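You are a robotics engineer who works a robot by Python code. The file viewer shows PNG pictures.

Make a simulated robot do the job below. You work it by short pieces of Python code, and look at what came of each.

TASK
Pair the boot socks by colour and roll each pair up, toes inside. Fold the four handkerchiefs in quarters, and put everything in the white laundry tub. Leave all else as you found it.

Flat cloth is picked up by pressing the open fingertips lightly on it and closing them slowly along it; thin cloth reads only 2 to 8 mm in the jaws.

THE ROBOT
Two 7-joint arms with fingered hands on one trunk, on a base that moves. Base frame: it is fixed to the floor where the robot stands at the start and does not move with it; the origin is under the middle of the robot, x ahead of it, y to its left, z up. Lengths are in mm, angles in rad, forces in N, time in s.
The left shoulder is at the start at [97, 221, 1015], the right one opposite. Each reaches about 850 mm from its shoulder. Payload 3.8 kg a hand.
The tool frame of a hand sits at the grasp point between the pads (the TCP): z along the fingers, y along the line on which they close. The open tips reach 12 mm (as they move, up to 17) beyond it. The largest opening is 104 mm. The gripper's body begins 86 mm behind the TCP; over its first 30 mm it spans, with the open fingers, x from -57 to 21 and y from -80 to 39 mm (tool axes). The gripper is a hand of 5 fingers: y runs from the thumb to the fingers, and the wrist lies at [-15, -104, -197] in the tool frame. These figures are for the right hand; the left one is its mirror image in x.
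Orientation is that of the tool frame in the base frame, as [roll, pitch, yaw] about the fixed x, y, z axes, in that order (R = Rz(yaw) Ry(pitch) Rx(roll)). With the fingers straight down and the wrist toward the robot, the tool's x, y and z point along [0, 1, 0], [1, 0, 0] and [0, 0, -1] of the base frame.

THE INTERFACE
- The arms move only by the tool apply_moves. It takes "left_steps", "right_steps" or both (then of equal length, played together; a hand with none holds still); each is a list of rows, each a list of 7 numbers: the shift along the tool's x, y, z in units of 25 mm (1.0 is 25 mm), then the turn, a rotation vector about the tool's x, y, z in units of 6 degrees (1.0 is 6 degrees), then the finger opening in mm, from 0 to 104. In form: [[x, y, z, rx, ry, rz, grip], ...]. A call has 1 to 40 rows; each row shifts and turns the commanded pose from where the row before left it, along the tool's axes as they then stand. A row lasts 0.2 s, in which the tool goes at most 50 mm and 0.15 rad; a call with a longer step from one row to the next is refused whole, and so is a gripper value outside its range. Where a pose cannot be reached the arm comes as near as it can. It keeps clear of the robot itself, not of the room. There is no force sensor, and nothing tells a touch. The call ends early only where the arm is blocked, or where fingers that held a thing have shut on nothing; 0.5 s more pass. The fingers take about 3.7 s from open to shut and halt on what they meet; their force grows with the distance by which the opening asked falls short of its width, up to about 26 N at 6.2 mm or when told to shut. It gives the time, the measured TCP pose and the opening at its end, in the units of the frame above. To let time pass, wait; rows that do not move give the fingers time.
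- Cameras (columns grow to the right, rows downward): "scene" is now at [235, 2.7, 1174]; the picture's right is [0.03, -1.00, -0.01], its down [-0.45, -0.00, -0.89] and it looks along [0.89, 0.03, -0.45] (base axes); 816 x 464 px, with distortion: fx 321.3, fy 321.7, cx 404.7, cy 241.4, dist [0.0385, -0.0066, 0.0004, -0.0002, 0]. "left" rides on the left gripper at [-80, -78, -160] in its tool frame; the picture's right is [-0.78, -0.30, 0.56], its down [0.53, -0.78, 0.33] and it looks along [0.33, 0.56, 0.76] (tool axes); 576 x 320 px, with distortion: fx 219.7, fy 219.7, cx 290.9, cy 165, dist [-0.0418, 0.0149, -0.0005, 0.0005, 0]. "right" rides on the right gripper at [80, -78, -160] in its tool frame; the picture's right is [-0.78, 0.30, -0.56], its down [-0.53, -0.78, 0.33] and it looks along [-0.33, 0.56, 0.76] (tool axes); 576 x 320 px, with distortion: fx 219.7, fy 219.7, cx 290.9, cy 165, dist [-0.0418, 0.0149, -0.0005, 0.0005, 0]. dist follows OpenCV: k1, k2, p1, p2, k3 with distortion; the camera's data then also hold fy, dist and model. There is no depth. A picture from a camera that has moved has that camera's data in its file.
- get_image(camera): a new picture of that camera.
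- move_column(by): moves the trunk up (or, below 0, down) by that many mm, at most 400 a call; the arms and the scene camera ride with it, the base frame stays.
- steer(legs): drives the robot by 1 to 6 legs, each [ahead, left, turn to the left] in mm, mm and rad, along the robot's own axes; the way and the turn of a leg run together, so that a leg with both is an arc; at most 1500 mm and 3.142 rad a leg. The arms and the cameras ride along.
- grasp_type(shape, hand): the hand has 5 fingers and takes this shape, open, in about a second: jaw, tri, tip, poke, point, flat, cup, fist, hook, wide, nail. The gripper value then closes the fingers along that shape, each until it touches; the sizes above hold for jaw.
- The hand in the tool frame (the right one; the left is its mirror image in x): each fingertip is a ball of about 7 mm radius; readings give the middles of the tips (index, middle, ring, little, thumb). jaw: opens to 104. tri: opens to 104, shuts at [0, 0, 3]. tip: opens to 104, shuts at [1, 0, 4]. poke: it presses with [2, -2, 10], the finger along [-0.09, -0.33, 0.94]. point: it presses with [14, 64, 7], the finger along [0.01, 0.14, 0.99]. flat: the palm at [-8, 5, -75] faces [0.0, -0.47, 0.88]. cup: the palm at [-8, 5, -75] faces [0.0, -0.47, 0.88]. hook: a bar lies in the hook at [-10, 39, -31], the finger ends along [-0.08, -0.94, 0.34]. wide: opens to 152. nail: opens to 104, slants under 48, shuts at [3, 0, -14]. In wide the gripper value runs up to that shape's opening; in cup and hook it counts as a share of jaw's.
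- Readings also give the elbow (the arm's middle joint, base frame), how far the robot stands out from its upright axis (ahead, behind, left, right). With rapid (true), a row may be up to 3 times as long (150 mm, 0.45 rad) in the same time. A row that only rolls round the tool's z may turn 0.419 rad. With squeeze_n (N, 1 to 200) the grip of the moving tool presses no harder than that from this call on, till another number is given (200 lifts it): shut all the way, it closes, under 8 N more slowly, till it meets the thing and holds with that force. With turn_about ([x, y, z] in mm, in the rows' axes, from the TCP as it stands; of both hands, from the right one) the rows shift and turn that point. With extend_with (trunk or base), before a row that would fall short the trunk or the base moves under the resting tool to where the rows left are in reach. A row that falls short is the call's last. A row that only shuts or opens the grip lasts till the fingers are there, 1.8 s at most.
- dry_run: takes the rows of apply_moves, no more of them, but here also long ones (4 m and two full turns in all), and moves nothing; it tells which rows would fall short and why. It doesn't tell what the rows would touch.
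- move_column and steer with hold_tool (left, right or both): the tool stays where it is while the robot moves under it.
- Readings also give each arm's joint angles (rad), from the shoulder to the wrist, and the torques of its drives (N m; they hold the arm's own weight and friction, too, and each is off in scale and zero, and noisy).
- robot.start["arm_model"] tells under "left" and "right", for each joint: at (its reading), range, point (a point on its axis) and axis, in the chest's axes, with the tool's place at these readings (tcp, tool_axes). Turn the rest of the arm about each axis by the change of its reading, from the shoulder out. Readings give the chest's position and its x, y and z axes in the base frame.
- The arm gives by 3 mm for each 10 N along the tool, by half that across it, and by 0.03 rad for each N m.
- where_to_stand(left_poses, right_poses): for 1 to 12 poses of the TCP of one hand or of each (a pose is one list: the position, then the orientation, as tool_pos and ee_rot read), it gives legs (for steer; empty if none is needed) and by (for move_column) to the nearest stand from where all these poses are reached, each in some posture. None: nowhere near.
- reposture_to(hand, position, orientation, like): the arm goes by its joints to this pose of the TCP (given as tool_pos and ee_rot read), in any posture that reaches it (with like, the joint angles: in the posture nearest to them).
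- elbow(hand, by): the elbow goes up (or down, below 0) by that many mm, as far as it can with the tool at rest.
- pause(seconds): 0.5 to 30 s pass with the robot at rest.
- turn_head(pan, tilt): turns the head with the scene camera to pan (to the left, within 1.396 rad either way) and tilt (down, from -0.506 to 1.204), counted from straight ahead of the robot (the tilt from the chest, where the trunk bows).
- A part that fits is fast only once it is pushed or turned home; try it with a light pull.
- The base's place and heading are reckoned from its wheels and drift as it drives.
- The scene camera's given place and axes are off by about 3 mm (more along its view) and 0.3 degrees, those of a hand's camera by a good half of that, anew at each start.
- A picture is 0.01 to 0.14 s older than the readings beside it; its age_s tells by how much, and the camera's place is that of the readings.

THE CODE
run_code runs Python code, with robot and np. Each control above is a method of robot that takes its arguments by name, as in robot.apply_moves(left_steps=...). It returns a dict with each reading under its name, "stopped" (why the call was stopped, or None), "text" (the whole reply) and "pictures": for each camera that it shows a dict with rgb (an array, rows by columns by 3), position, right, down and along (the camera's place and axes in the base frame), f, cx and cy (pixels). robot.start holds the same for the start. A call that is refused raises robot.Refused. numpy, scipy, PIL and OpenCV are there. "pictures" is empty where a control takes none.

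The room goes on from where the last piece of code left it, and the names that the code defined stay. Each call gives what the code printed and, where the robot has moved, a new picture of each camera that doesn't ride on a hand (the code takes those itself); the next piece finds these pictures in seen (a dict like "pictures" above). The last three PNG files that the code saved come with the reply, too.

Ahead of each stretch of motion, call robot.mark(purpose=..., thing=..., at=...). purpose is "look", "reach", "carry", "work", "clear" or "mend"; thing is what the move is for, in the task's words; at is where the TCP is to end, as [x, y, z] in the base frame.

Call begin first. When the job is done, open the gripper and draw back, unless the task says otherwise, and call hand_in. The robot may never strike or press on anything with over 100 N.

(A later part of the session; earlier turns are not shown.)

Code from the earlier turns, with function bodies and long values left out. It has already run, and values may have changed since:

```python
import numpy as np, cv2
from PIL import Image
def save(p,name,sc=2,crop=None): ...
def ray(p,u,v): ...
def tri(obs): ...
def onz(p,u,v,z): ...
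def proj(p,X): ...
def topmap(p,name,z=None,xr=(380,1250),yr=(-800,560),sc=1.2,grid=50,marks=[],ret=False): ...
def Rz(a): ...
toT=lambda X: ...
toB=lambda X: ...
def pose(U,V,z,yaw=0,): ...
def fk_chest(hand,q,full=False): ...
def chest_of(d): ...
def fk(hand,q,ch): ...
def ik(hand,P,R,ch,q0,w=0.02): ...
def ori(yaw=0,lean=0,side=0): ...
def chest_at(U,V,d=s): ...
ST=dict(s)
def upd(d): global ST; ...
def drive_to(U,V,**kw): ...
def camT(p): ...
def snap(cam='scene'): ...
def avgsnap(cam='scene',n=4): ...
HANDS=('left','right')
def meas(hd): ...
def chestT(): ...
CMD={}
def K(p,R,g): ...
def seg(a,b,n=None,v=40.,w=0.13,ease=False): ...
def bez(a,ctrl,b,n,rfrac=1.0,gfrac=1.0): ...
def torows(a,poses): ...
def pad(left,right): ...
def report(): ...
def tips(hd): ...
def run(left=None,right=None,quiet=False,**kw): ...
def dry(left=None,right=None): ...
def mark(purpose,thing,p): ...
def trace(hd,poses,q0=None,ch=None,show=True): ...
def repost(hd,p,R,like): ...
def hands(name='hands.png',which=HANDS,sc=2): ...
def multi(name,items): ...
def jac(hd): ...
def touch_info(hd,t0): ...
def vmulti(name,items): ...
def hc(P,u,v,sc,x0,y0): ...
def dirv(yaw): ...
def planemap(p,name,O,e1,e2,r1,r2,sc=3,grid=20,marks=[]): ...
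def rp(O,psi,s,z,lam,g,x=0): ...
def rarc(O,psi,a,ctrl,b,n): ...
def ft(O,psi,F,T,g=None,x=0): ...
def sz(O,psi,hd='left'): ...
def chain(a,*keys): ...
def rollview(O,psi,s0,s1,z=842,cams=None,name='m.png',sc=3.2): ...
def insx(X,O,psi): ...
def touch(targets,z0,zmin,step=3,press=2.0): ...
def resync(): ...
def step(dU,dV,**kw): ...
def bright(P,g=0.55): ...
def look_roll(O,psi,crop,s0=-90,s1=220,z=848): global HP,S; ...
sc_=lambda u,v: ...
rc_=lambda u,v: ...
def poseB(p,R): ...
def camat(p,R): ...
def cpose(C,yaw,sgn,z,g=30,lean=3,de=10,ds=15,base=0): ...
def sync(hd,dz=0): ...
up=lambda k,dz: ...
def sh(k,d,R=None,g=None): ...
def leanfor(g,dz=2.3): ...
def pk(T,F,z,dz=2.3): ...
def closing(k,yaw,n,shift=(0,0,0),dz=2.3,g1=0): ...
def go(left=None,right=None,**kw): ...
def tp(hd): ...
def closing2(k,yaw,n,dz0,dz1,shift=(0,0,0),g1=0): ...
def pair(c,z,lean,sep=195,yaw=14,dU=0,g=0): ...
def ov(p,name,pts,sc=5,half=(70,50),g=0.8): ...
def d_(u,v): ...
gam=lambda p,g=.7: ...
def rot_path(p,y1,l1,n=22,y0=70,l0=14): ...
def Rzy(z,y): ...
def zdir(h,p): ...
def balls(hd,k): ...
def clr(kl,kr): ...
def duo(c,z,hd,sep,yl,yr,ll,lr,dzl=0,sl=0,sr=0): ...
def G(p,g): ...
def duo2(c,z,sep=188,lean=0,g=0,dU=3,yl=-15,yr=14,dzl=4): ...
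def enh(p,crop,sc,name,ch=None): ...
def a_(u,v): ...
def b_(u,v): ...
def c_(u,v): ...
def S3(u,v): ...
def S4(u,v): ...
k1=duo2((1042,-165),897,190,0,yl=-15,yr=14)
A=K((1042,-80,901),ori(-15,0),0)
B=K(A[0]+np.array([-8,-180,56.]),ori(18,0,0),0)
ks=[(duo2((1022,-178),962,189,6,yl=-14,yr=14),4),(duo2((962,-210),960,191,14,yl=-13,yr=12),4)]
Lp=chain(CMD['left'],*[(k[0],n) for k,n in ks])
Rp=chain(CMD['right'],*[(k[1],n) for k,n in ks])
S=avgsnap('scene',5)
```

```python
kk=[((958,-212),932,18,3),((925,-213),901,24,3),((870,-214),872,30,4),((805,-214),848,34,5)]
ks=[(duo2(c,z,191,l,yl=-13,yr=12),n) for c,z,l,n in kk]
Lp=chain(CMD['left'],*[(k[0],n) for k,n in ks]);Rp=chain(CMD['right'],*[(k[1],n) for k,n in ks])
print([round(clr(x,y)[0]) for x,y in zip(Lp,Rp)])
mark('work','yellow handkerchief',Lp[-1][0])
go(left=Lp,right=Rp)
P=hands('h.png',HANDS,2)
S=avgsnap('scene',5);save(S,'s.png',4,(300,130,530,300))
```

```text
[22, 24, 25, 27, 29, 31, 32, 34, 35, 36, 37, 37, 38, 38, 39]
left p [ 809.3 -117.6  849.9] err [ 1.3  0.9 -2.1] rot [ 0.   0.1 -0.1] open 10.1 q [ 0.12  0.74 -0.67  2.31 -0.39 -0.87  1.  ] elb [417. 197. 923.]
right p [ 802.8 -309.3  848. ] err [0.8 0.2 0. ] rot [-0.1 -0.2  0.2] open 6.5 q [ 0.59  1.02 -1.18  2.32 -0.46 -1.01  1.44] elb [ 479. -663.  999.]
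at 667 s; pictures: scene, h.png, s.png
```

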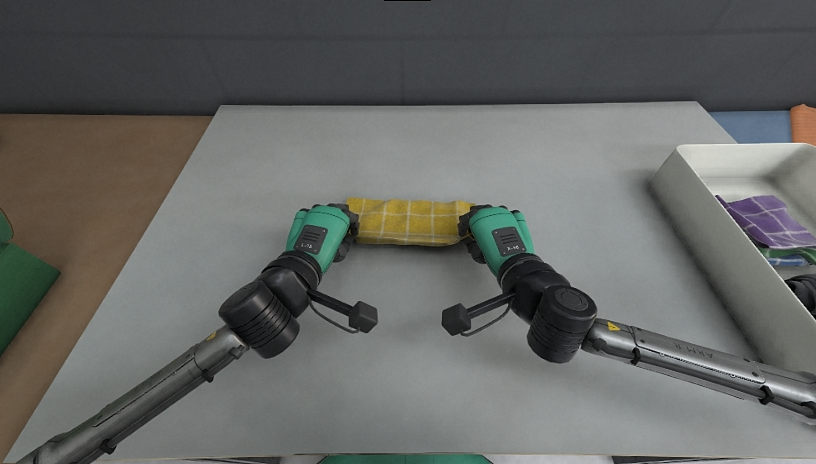

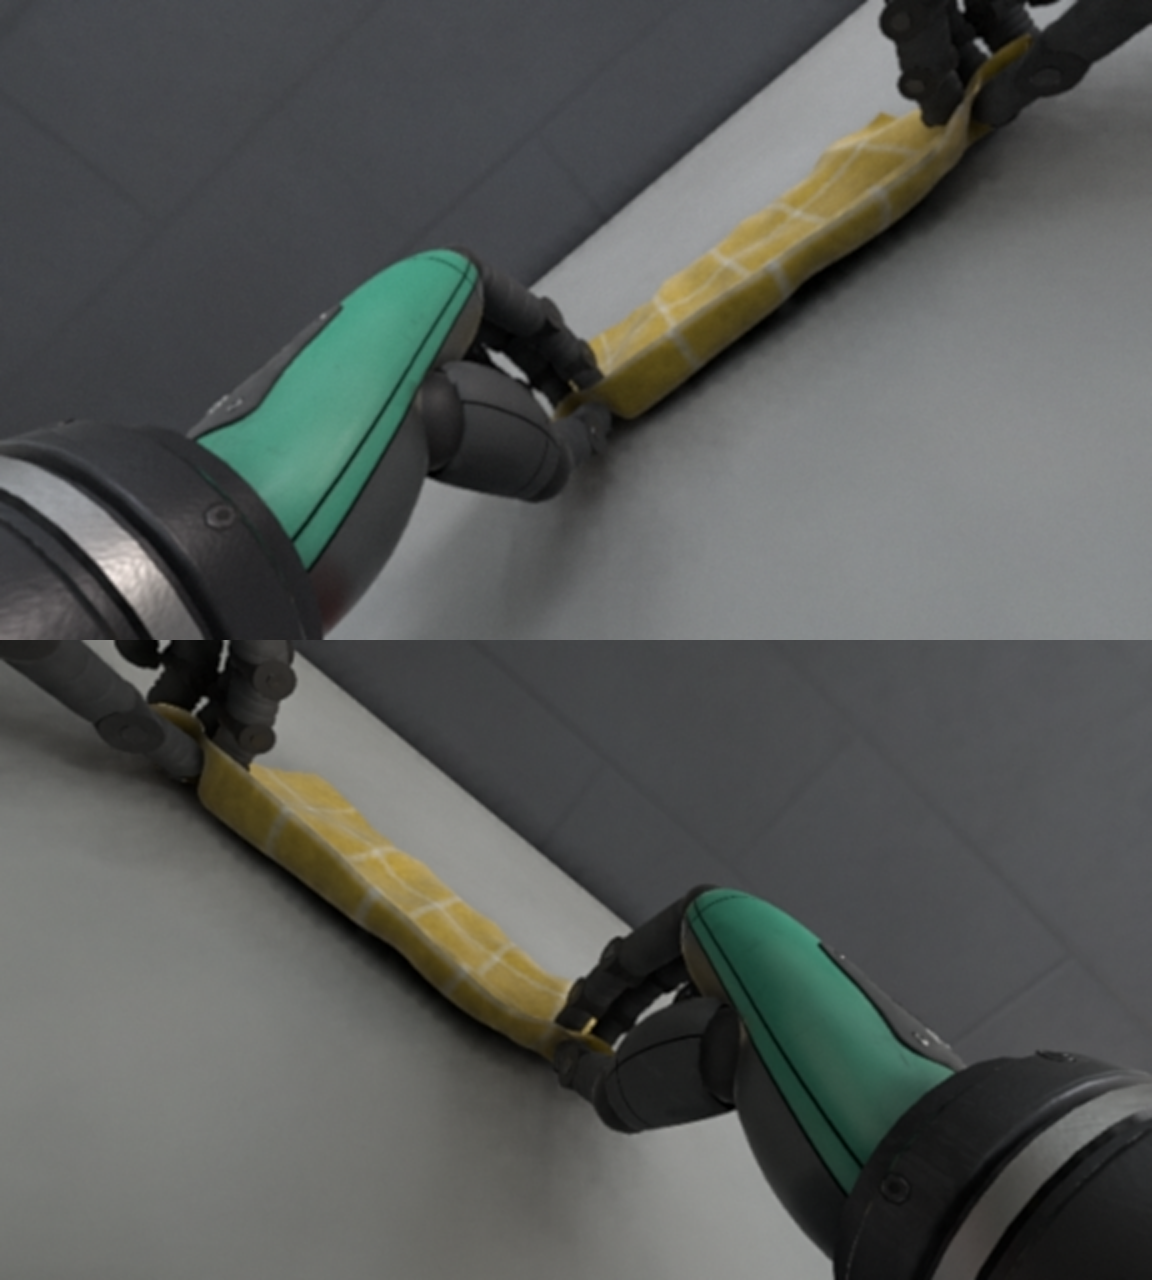

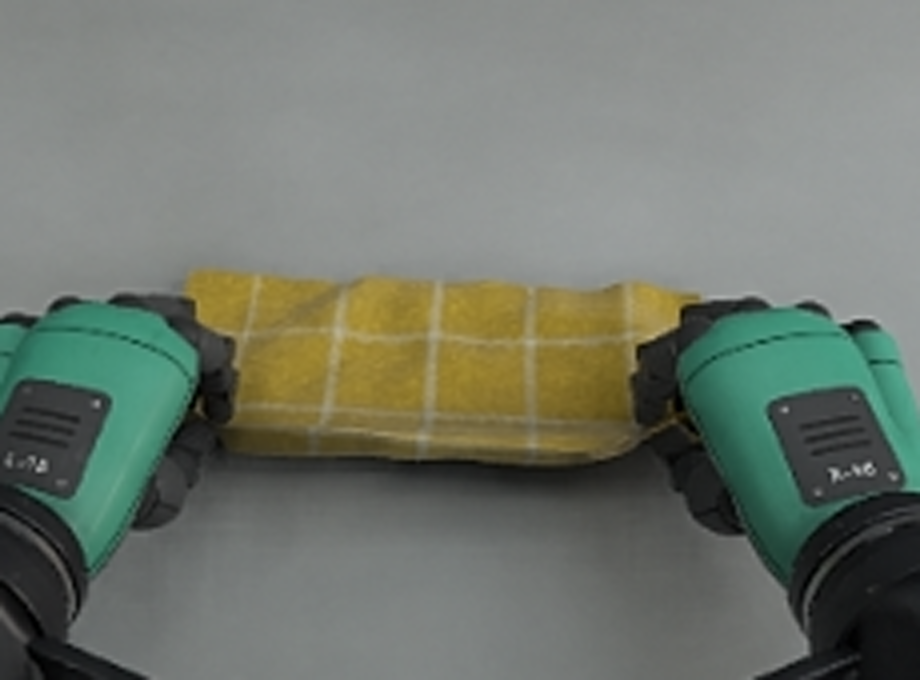

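```python
kk=[((797,-214),845,192,8,32,5),((772,-214),845,196,-4,32,3),((778,-214),890,204,-2,36,3)]
ks=[(duo2(c,z,s,l,g,yl=-13,yr=12),n) for c,z,s,l,g,n in kk]
Lp=chain(CMD['left'],*[(k[0],n) for k,n in ks]);Rp=chain(CMD['right'],*[(k[1],n) for k,n in ks])
print([round(clr(x,y)[0]) for x,y in zip(Lp,Rp)])
mark('clear','yellow handkerchief',Lp[-1][0])
go(left=Lp,right=Rp)
A=K((835,-175,915),ori(-42,0),50);B=K((905,-420,895),ori(70,22),40)
Lp=chain(CMD['left'],(A,8));Rp=chain(CMD['right'],(B,8))
print(len(Lp),len(Rp),[round(clr(x,y)[0]) for x,y in zip(Lp,Rp)])
mark('mend','yellow handkerchief',B[0])
go(left=Lp,right=Rp)
P=hands('h.png',HANDS,2)
S=avgsnap('scene',5);save(S,'s.png',4,(300,130,530,300))
```

```text
[35, 31, 26, 21, 15, 12, 9, 5, 8, 12, 15]
left p [ 782.8 -110.9  892. ] err [ 1.8  1.1 -2. ] rot [-0.  -0.   0.1] open 36.0 q [ 0.59  0.61 -0.63  2.28  0.47 -1.67  0.68] elb [528. 166. 938.]
right p [ 775.9 -316.2  889.5] err [ 0.9 -0.2 -0.5] rot [-0.3 -0.4  0.1] open 36.4 q [ 0.97  0.92 -1.04  2.31  0.68 -1.45  0.99] elb [ 549. -645. 1031.]
8 8 [44, 75, 108, 141, 169, 174, 179, 184]
left p [ 836.4 -174.3  914. ] err [ 1.4  0.7 -1. ] rot [-0.1 -0.1  0.1] open 49.7 q [ 0.81  0.47 -0.68  1.99  0.76 -1.48  0.19] elb [583. 131. 956.]
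right p [ 906.5 -419.9  895.9] err [1.5 0.1 0.9] rot [-0.2 -0.4  0.3] open 40.0 q [ 0.95  0.96 -0.81  1.44  2.06 -1.05 -1.18] elb [ 540. -656. 1040.]
at 672 s; pictures: scene, h.png, s.png
```

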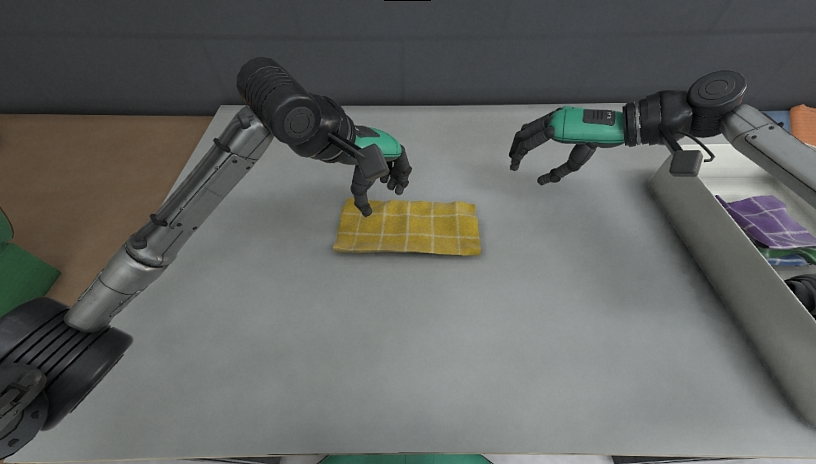

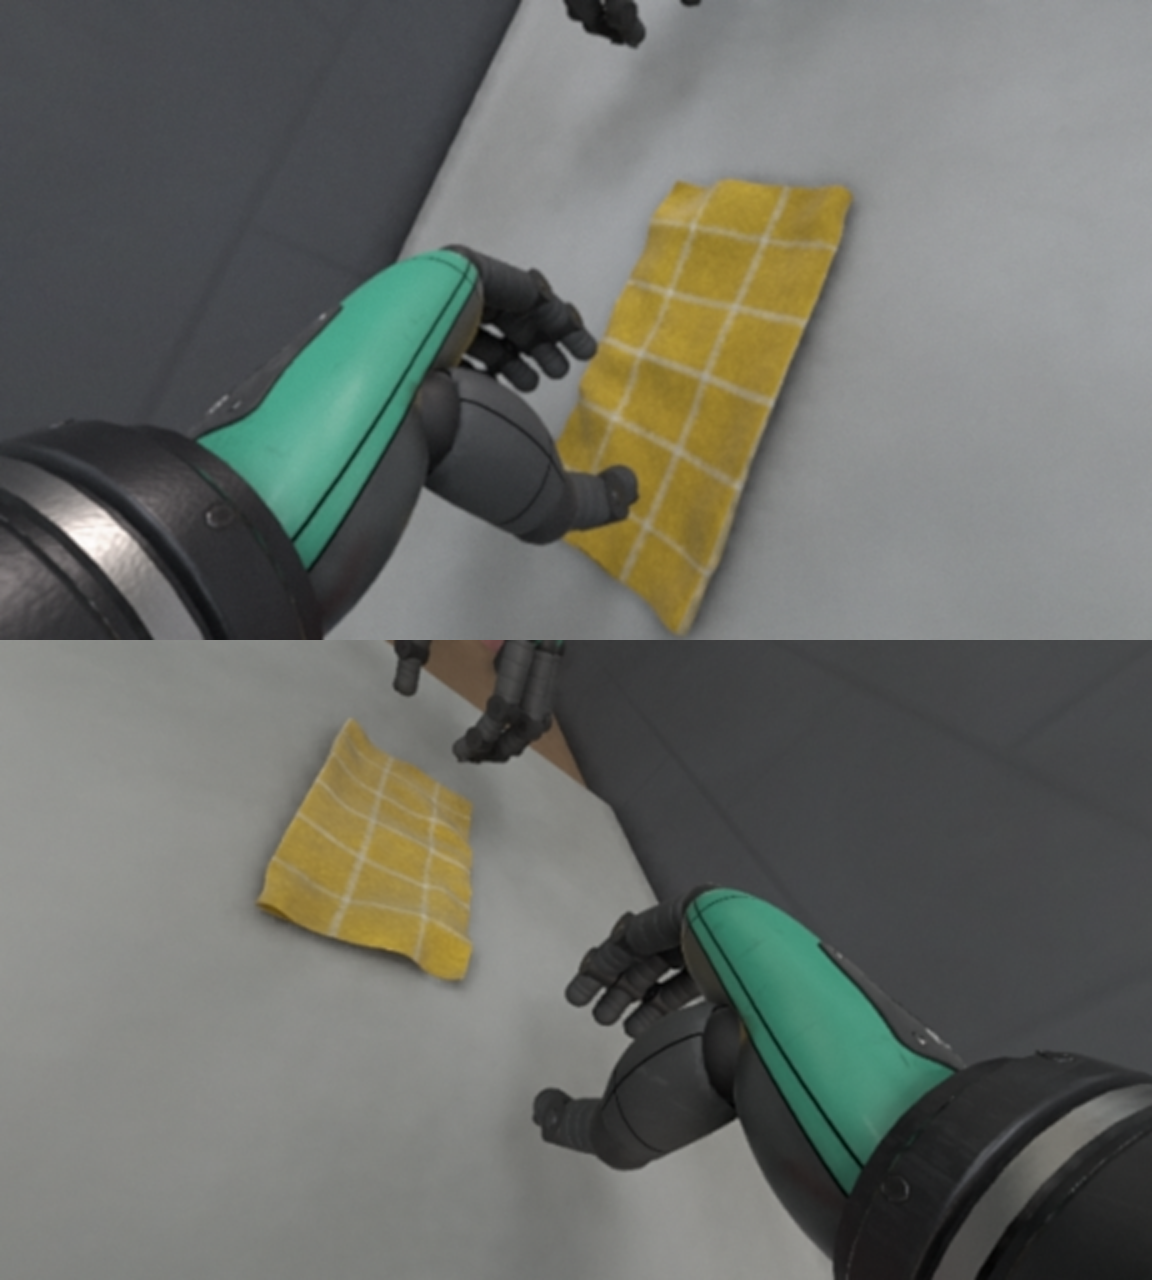

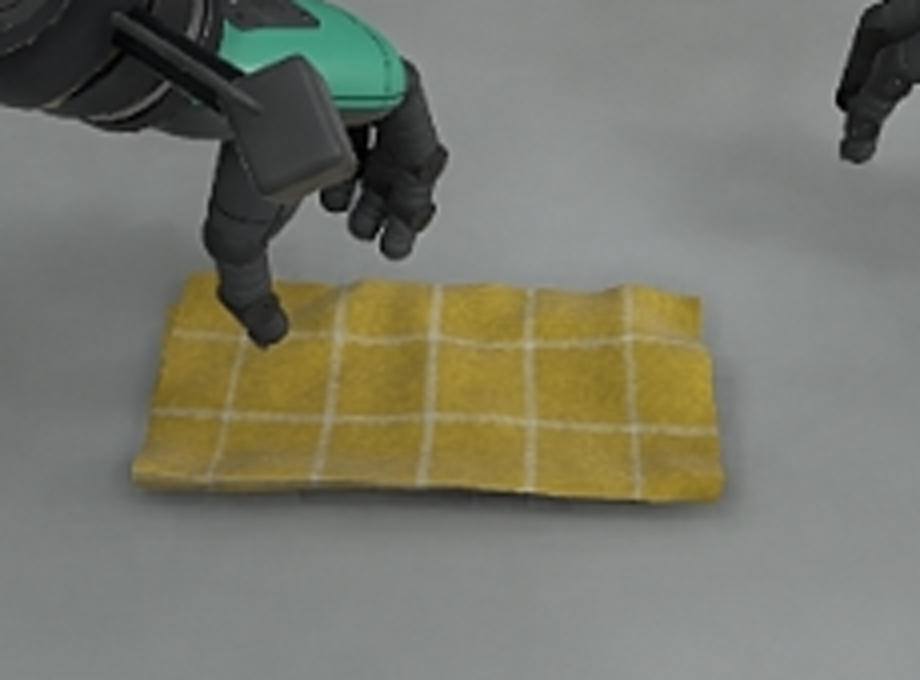

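```python
S=avgsnap('scene',10);PL=avgsnap('left',10);PR=avgsnap('right',10)
enh(S,(440,190,495,245),16,'e1.png')
enh(PL,(305,75,405,150),10,'e2.png')
enh(PR,(160,115,255,185),11,'e3.png')
def S4(u,v):return (S,300+u/4,130+v/4)
for nm,obs in [('tip',[S4(700,296),(PL,677/2,182/2),(PR,464/2,(980-640)/2)]),
               ('side2',[S4(709,346),(PL,716/2,186/2),(PR,415/2,(962-640)/2)]),
               ('far5',[S4(627,286),(PL,650/2,221/2),(PR,470/2,(938-640)/2)]),
               ('x52',[S4(631,338),(PL,695/2,229/2),(PR,426/2,(917-640)/2)]),
               ('x51',[S4(637,430),(PL,765/2,240/2),(PR,346/2,(901-640)/2)]),
               ('x42',[S4(531,343),(PL,670/2,293/2),(PR,428/2,(886-640)/2)]),
               ('x41',[S4(530,424),(PL,738/2,307/2),(PR,363/2,(861-640)/2)]),
               ('side1',[S4(718,434),(PL,786/2,187/2),(PR,333/2,(933-640)/2)]),
               ('x31',[S4(430,418),(PL,707/2,377/2),(PR,374/2,(824-640)/2)])]:
    X,e=tri(obs);print(nm,X.round(1),e,'L',onz(PL,obs[1][1],obs[1][2],X[2]+3).round(1))
```

```text
tip [ 892.4 -339.8  837.5] [1.1, 1.6, 2.7] L [ 892.1 -338.1  840.5]
side2 [ 861.9 -338.6  837.3] [1.6, 2.3, 2.9] L [ 862.2 -335.5  840.3]
far5 [ 896.1 -305.6  841.9] [0.4, 3.2, 3.4] L [ 897.8 -304.4  844.9]
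x52 [ 863.6 -303.6  841.8] [1.1, 1.1, 1.4] L [ 862.6 -301.3  844.8]
x51 [ 820.5 -304.3  831.8] [0.5, 1.8, 1.8] L [ 821.3 -303.3  834.8]
x42 [ 868.  -260.4  833.7] [0.8, 1.1, 1.9] L [ 867.5 -259.3  836.7]
x41 [ 824.3 -259.5  830.4] [1.9, 1.4, 1.3] L [ 823.4 -260.   833.4]
side1 [ 816.7 -337.6  836.3] [1.5, 2.7, 1.2] L [ 818.4 -336.5  839.3]
x31 [ 826.3 -214.9  832. ] [1.4, 0.8, 1.7] L [ 825.7 -215.1  835. ]
at 672 s; pictures: e1.png, e2.png, e3.png
```

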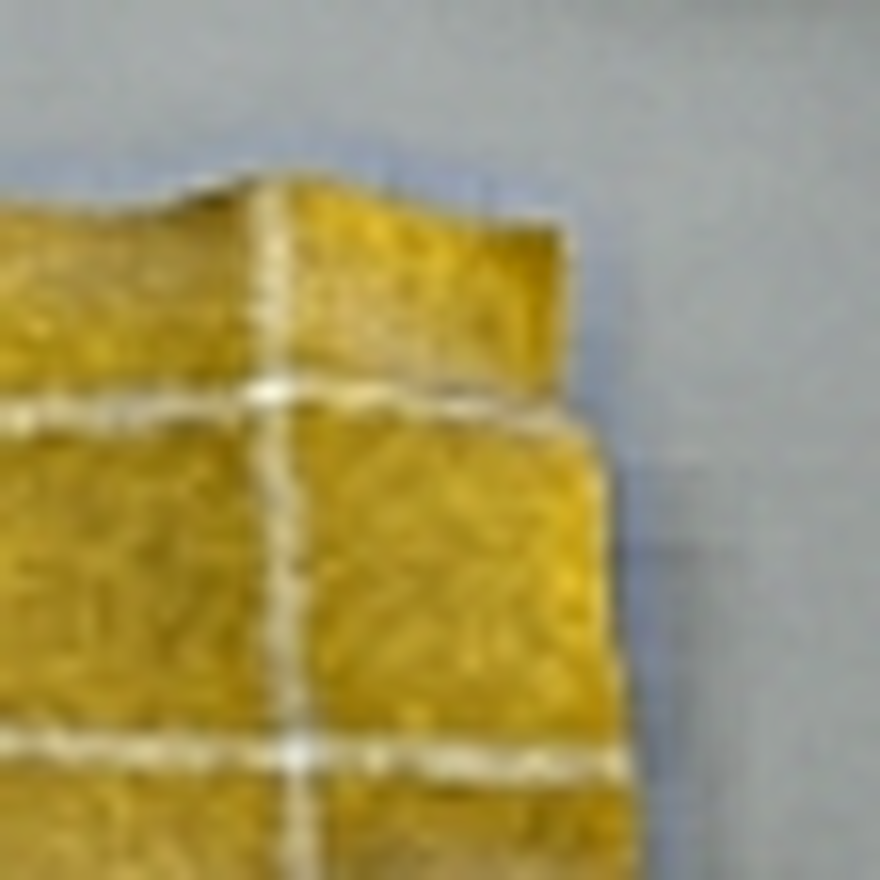

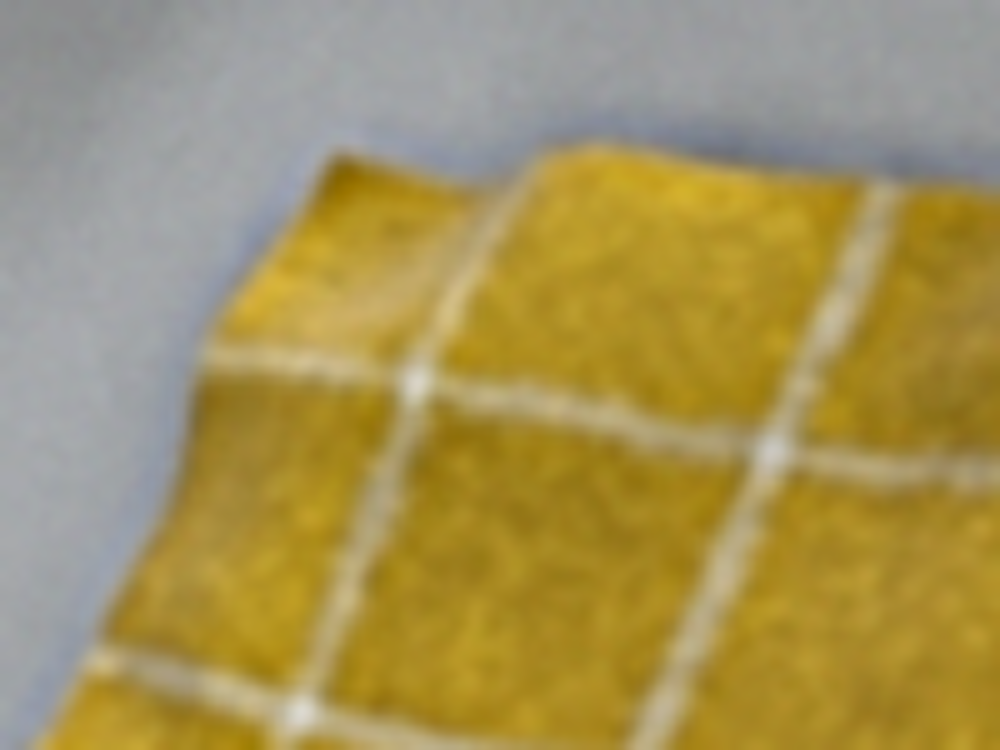

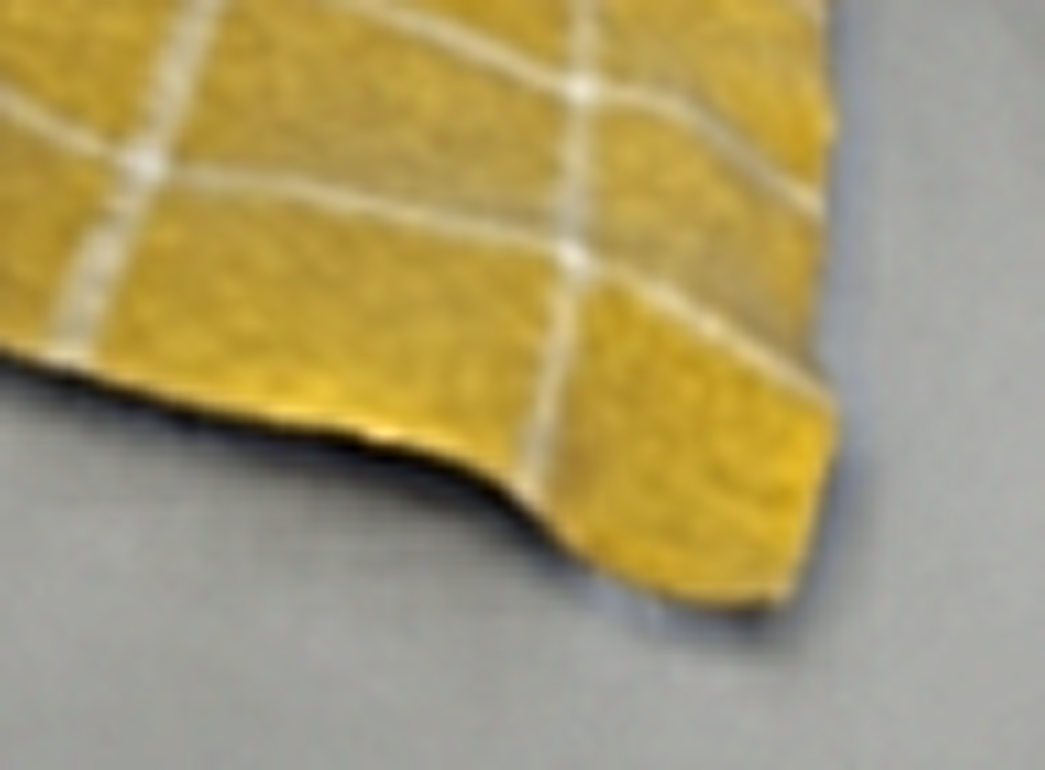

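```python
p,R=meas('left')
print([k for k in ST if k.startswith('left')])
t=tips('left');print(t)
topmap(PL,'t.png',z=839,xr=(760,940),yr=(-380,-200),sc=5,grid=10)
```

```text
['left_tool_pos', 'left_ee_rot', 'left_opening', 'left_shape', 'left_fingertips', 'left_joint angles', 'left_joint torques', 'left_elbow', "left joints allow a turn about the tool's z of", 'left hand out of reach, approached as far as the arm can']
[[ 855.66699695 -199.88283562  910.55001374]
 [ 867.73719771 -187.33563043  909.45097073]
 [ 879.60132346 -175.00658007  913.15192163]
 [ 890.50758405 -166.11770486  926.25540885]
 [ 811.65075208 -151.91107792  910.44680983]]
at 672 s; pictures: t.png
```

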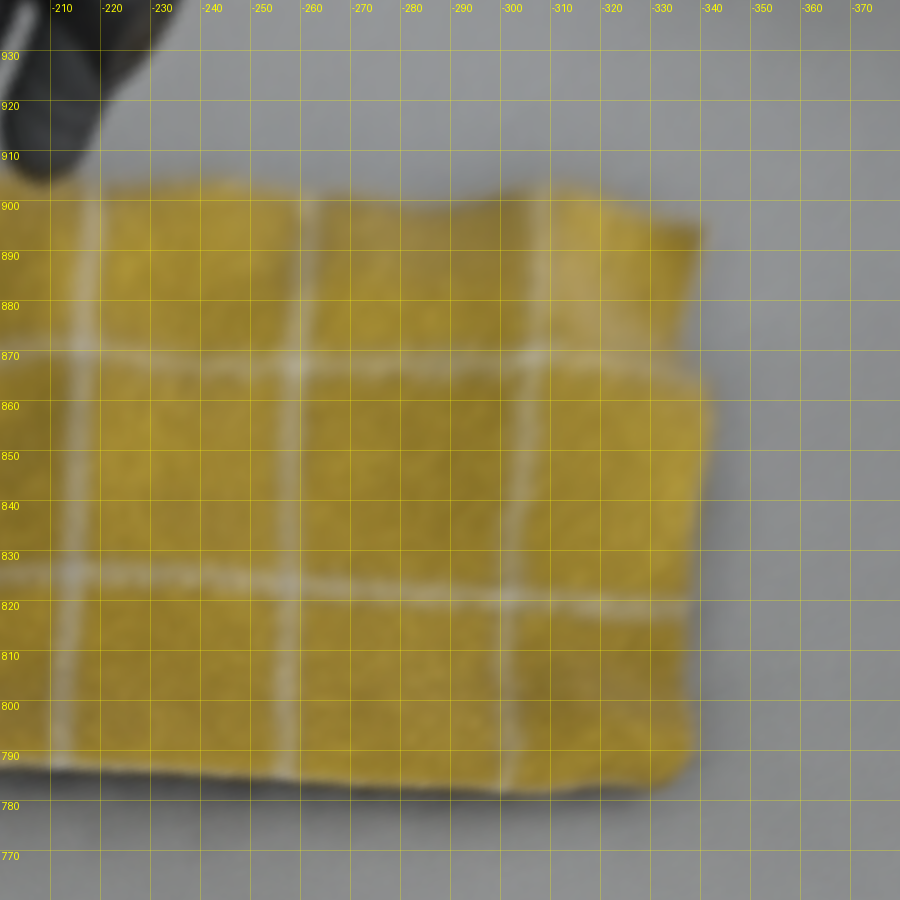

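```python
Mq=np.array([875,-323.]);dq=dirv(-45)[:2];tq=dirv(45)[:2]
def sk(sT,sF,hT,hF,t=0):
    D=sF-sT;dz=.5+hF-hT;L=np.hypot(D,dz)
    c=Mq+dq*(sT+sF+1)/2+tq*(t-2.5)-np.array([1.8,.3])
    return K(np.r_[c,(hT+hF)/2],ori(-45,np.degrees(np.arctan2(dz,D))),L-15)
k0=sk(-76,40,843,838);k1=sk(-76,15,843,838)
B=K((905,-455,890),ori(72,24),40)
Lp=chain(CMD['left'],(up(k0,26),10),(up(k0,6),2),(k0,2),(k1,7));Rp=chain(CMD['right'],(B,4));Rp+=[Rp[-1]]*(len(Lp)-len(Rp))
print(k0,[round(clr(x,y)[0]) for x,y in zip(Lp,Rp)])
mark('mend','yellow handkerchief',k1[0])
go(left=Lp,right=Rp)
def sinfo():
    t=tips('left');print([(round((q[:2]-Mq)@dq,1),round((q[:2]-Mq)@tq,1),round(q[2],1)) for q in t[[0,1,2,4]]])
def look2():
    global PL,PR
    PL=avgsnap('left',5);PR=avgsnap('right',5)
    ims=[]
    for Pq in(PL,PR):
        u,v=proj(Pq,np.array([[Mq[0]-8,Mq[1]+8,845.]]))[0];h=70 if Pq is PL else 50
        u=int(np.clip(u,h,576-h));v=int(np.clip(v,h,320-h))
        im=Pq['rgb'][v-h:v+h,u-h:u+h];im=(255*(im/255.)**.7).astype(np.uint8)
        ims.append(cv2.resize(im,(840,840),interpolation=cv2.INTER_CUBIC))
    Image.fromarray(np.hstack(ims)).save('c.png')
sinfo();look2()
```

```text
(array([ 859.05786438, -312.69339828,  840.5       ]), array([[ 0.70710678,  0.70657532, -0.02741025],
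       [ 0.70710678, -0.70657532,  0.02741025],
       [ 0.        , -0.03876395, -0.9992484 ]]), 101.08725166873407) [178, 173, 167, 162, 147, 133, 119, 106, 92, 79, 81, 84, 85, 86, 88, 89, 90, 92, 93, 95, 96]
left p [ 852.5 -305.2  843.3] err [ 2.3 -1.4  2.8] rot [-0.6 -1.  -0.3] open 94.0 q [ 0.88  0.14 -0.91  1.6   0.56 -1.33  0.21] elb [609.  31. 949.]
right p [ 905.9 -455.1  890.6] err [ 0.9 -0.1  0.6] rot [ 0.1 -0.2  0.2] open 40.3 q [ 0.94  0.97 -0.79  1.31  2.17 -1.15 -1.32] elb [ 538. -657. 1040.]
[(np.float64(22.2), np.float64(-10.0), np.float64(837.1)), (np.float64(28.3), np.float64(7.5), np.float64(839.2)), (np.float64(22.4), np.float64(24.5), np.float64(841.4)), (np.float64(-68.5), np.float64(-2.9), np.float64(839.5))]
at 676 s; pictures: scene, c.png
```

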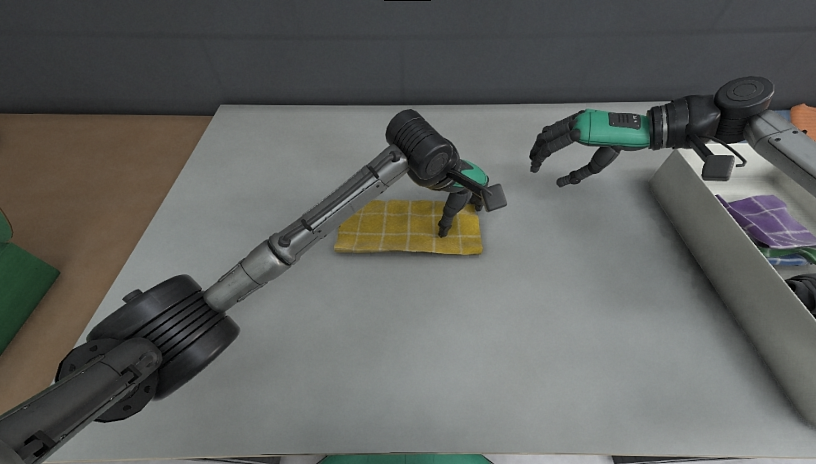

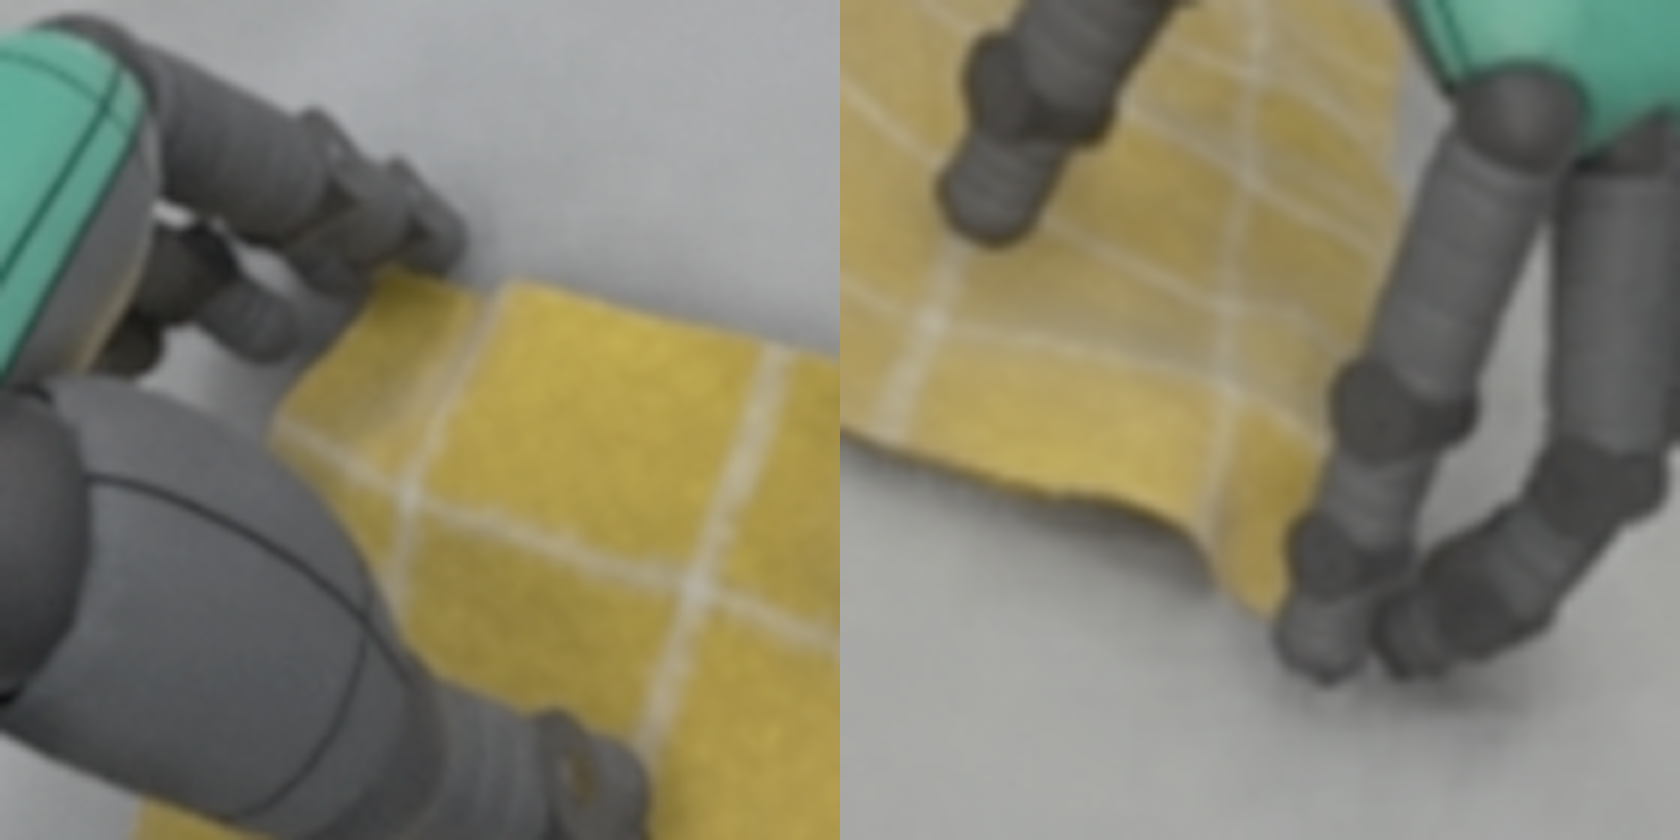

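```python
ks=[sk(-74,17,843,841.5),sk(-74,15,843,844),sk(-74,11,843,847),sk(-74,6,843,849.5),sk(-74,1,843,850.5)]
Lp=chain(CMD['left'],*[(k,2) for k in ks])
mark('mend','yellow handkerchief',Lp[-1][0])
go(left=Lp)
sinfo();look2()
```

```text
left p [ 847.1 -299.6  845.9] err [ 1.2  0.  -0.9] rot [ 0.1 -0.3 -0.3] open 47.5 q [ 0.79  0.22 -0.9   1.74  0.51 -1.21  0.22] elb [588.  56. 932.]
right p [ 906.2 -455.   890.6] err [1.2 0.  0.6] rot [ 0.1 -0.2  0.2] open 40.3 q [ 0.94  0.97 -0.79  1.32  2.17 -1.15 -1.32] elb [ 538. -657. 1040.]
[(np.float64(-3.1), np.float64(-9.6), np.float64(845.6)), (np.float64(-2.5), np.float64(7.5), np.float64(845.6)), (np.float64(-5.1), np.float64(23.7), np.float64(849.1)), (np.float64(-61.9), np.float64(-2.7), np.float64(840.4))]
at 679 s; pictures: scene, c.png
```

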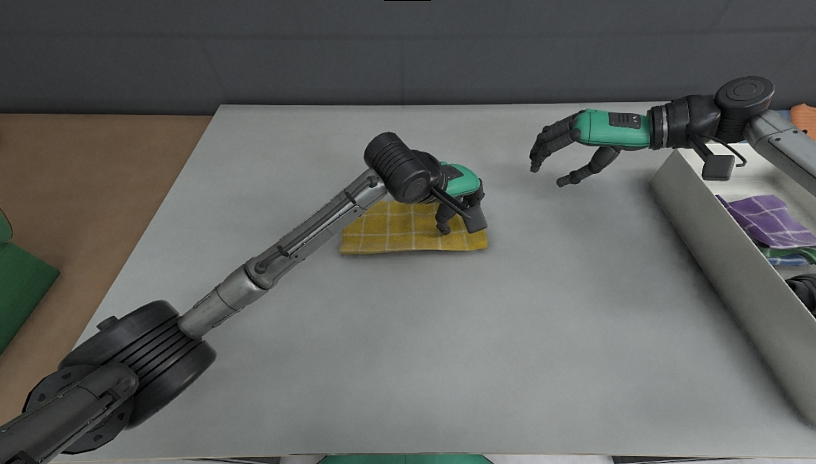

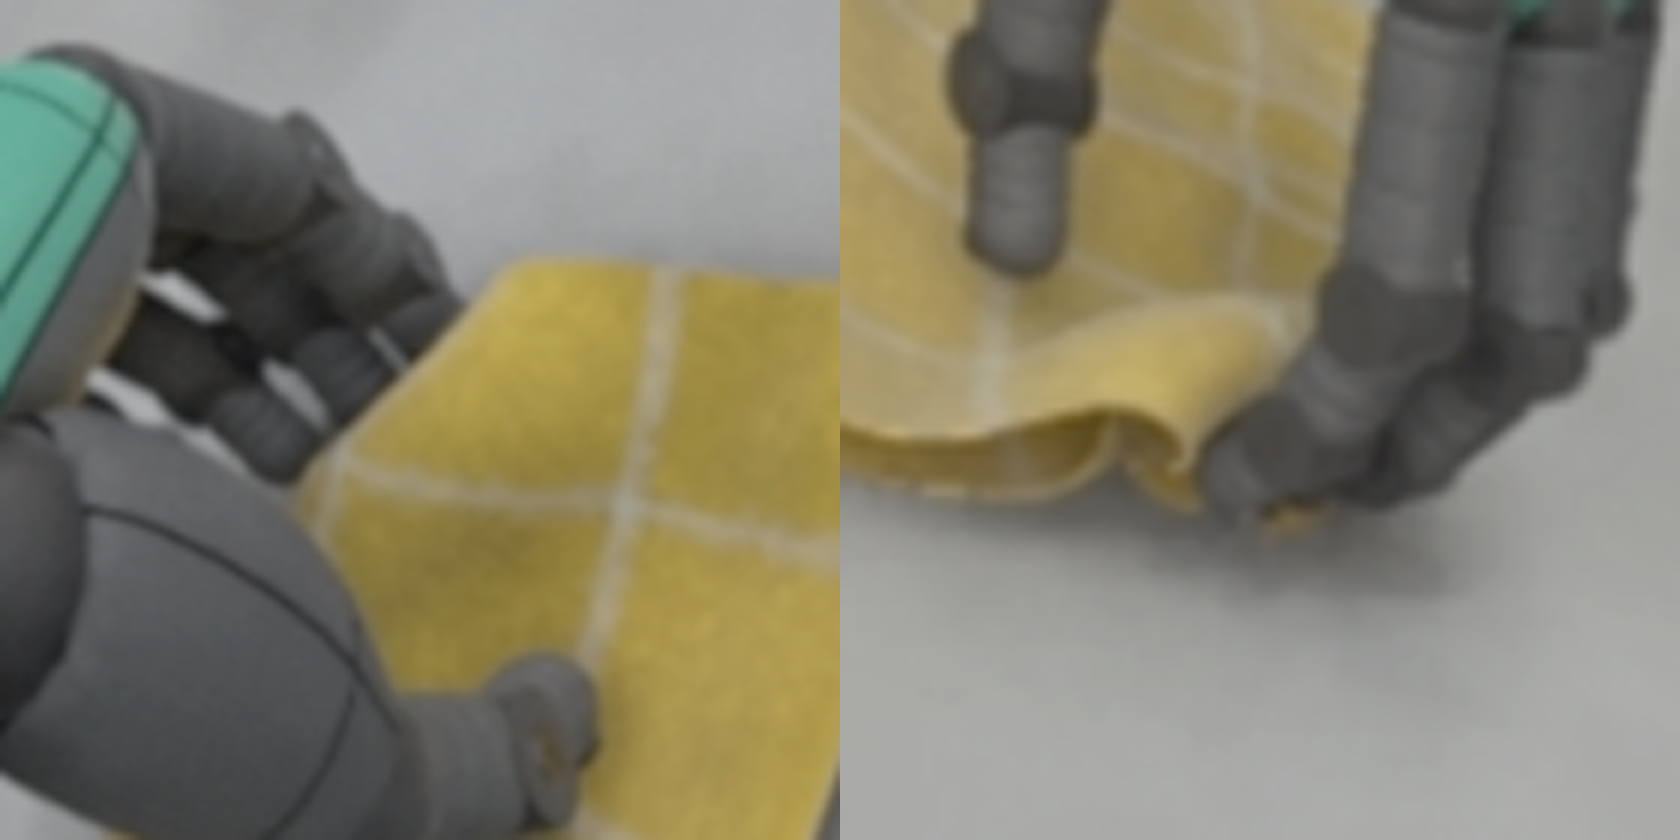

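```python
PR=avgsnap('right',16);S=avgsnap('scene',8)
u,v=proj(PR,np.array([[870,-320,838.]]))[0];print(u,v)
u=int(u);v=int(v)
enh(PR,(u-45,v-25,u+30,v+25),16,'e1.png')
save(S,'s.png',6,(400,170,520,270))
pts=[(Mq[0]+dq[0]*s,Mq[1]+dq[1]*s,z) for s in(-20,0,20) for z in(826,836)]
print(np.round((proj(PR,np.array(pts))-[u-45,v-25])*16))
```

```text
220.92376473920098 134.44169330288543
[[570. 380.]
 [625. 297.]
 [721. 551.]
 [778. 470.]
 [874. 725.]
 [934. 646.]]
at 679 s; pictures: e1.png, s.png
```

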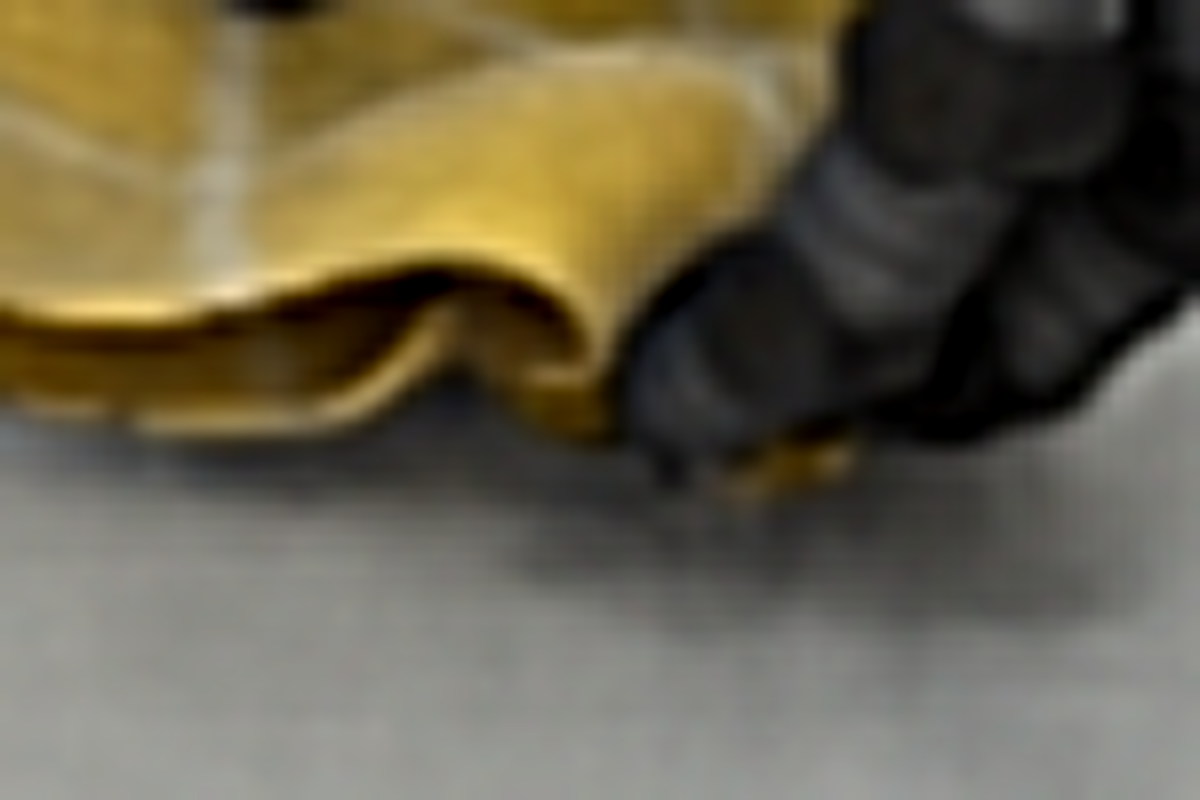

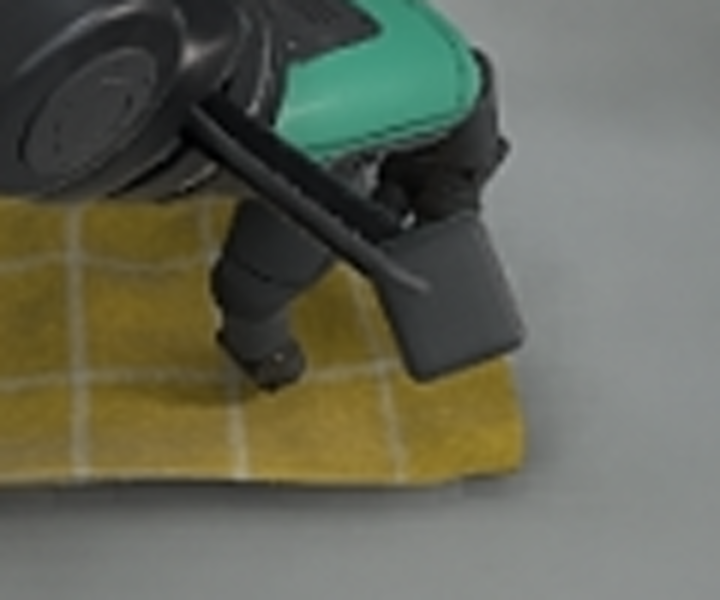

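```python
def cpx(Pq,x,y):
    u,v=proj(Pq,np.array([[Mq[0]-8,Mq[1]+8,845.]]))[0];h=70 if Pq is PL else 50
    u=int(np.clip(u,h,576-h));v=int(np.clip(v,h,320-h))
    if Pq is not PL:x-=840
    return (Pq,u-h+(x+.5)*2*h/840-.5,v-h+(y+.5)*2*h/840-.5)
def st(X):return (round((X[:2]-Mq)@dq,1),round((X[:2]-Mq)@tq,1),round(X[2],1))
for nm,a,b in [('x52',(342,460),(1248,305)),('x51',(625,508),(992,365)),('side1',(665,268),(975,435)),('sidecrest',(520,263),(1110,405)),('side2',(480,300),(1183,465)),('index',(430,330),(1235,478))]:
    X,e=tri([cpx(PL,*a),cpx(PR,*b)]);print(nm,X.round(1),st(X),e)
# bottom layer's side edge, on the plane V=-343
for nm,b in [('b1',(1020,495)),('bpeak',(1115,440)),('bend',(1185,510)),('bit',(1292,520))]:
    o,d=ray(*cpx(PR,*b))
    for V in(-335,-345):print(nm,(o+d*(V-o[1])/d[1]).round(1),end=' ')
    print()
```

```text
x52 [ 859.7 -304.3  860.3] (np.float64(-24.0), np.float64(2.4), np.float64(860.3)) [4.0, 4.0]
x51 [ 830.3 -313.1  835. ] (np.float64(-38.5), np.float64(-24.6), np.float64(835.0)) [2.3, 2.3]
side1 [ 828.5 -346.1  847.3] (np.float64(-16.6), np.float64(-49.3), np.float64(847.3)) [3.6, 3.6]
sidecrest [ 843.3 -339.6  857.6] (np.float64(-10.7), np.float64(-34.2), np.float64(857.6)) [5.1, 5.1]
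side2 [ 856.3 -335.4  849.7] (np.float64(-4.4), np.float64(-22.0), np.float64(849.7)) [4.2, 4.2]
index [ 865.5 -329.7  847.6] (np.float64(-2.0), np.float64(-11.4), np.float64(847.6)) [4.5, 4.5]
b1 [ 836.7 -335.   829.7] b1 [ 834.6 -345.   837.5] 
bpeak [ 843.8 -335.   845.3] bpeak [ 841.3 -345.   852.4] 
bend [ 857.4 -335.   838.8] bend [ 854.4 -345.   846.1] 
bit [ 871.5 -335.   844.8] bit [ 867.8 -345.   851.9]
at 679 s; pictures: none, as the robot has not moved
```

```python
ks=[sk(-64,-6,842.5,853),sk(-64,-11,842.5,855),sk(-64,-16,842.5,856),sk(-64,-21,842.5,856),sk(-64,-26,842.5,855.5),sk(-64,-31,842.5,854.5)]
print([round(k[2],1) for k in ks])
Lp=chain(CMD['left'],*[(k,1) for k in ks]);print(len(Lp))
mark('mend','yellow handkerchief',Lp[-1][0])
go(left=Lp)
sinfo();look2()
```

```text
[44.0, 39.6, 35.0, 30.2, 25.3, 20.3]
6
left p [ 839.5 -292.2  847.5] err [ 1.3 -0.3 -1. ] rot [ 0.1 -0.1 -0.3] open 23.8 q [ 0.62  0.36 -0.87  1.9   0.4  -0.92  0.25] elb [545.  96. 911.]
right p [ 906.2 -455.   890.3] err [1.2 0.  0.3] rot [ 0.1 -0.   0.2] open 40.3 q [ 0.94  0.97 -0.79  1.31  2.17 -1.15 -1.32] elb [ 538. -657. 1040.]
[(np.float64(-28.9), np.float64(-9.0), np.float64(851.5)), (np.float64(-27.5), np.float64(7.6), np.float64(850.8)), (np.float64(-32.1), np.float64(24.0), np.float64(853.5)), (np.float64(-58.4), np.float64(-3.0), np.float64(841.3))]
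at 681 s; pictures: scene, c.png
```

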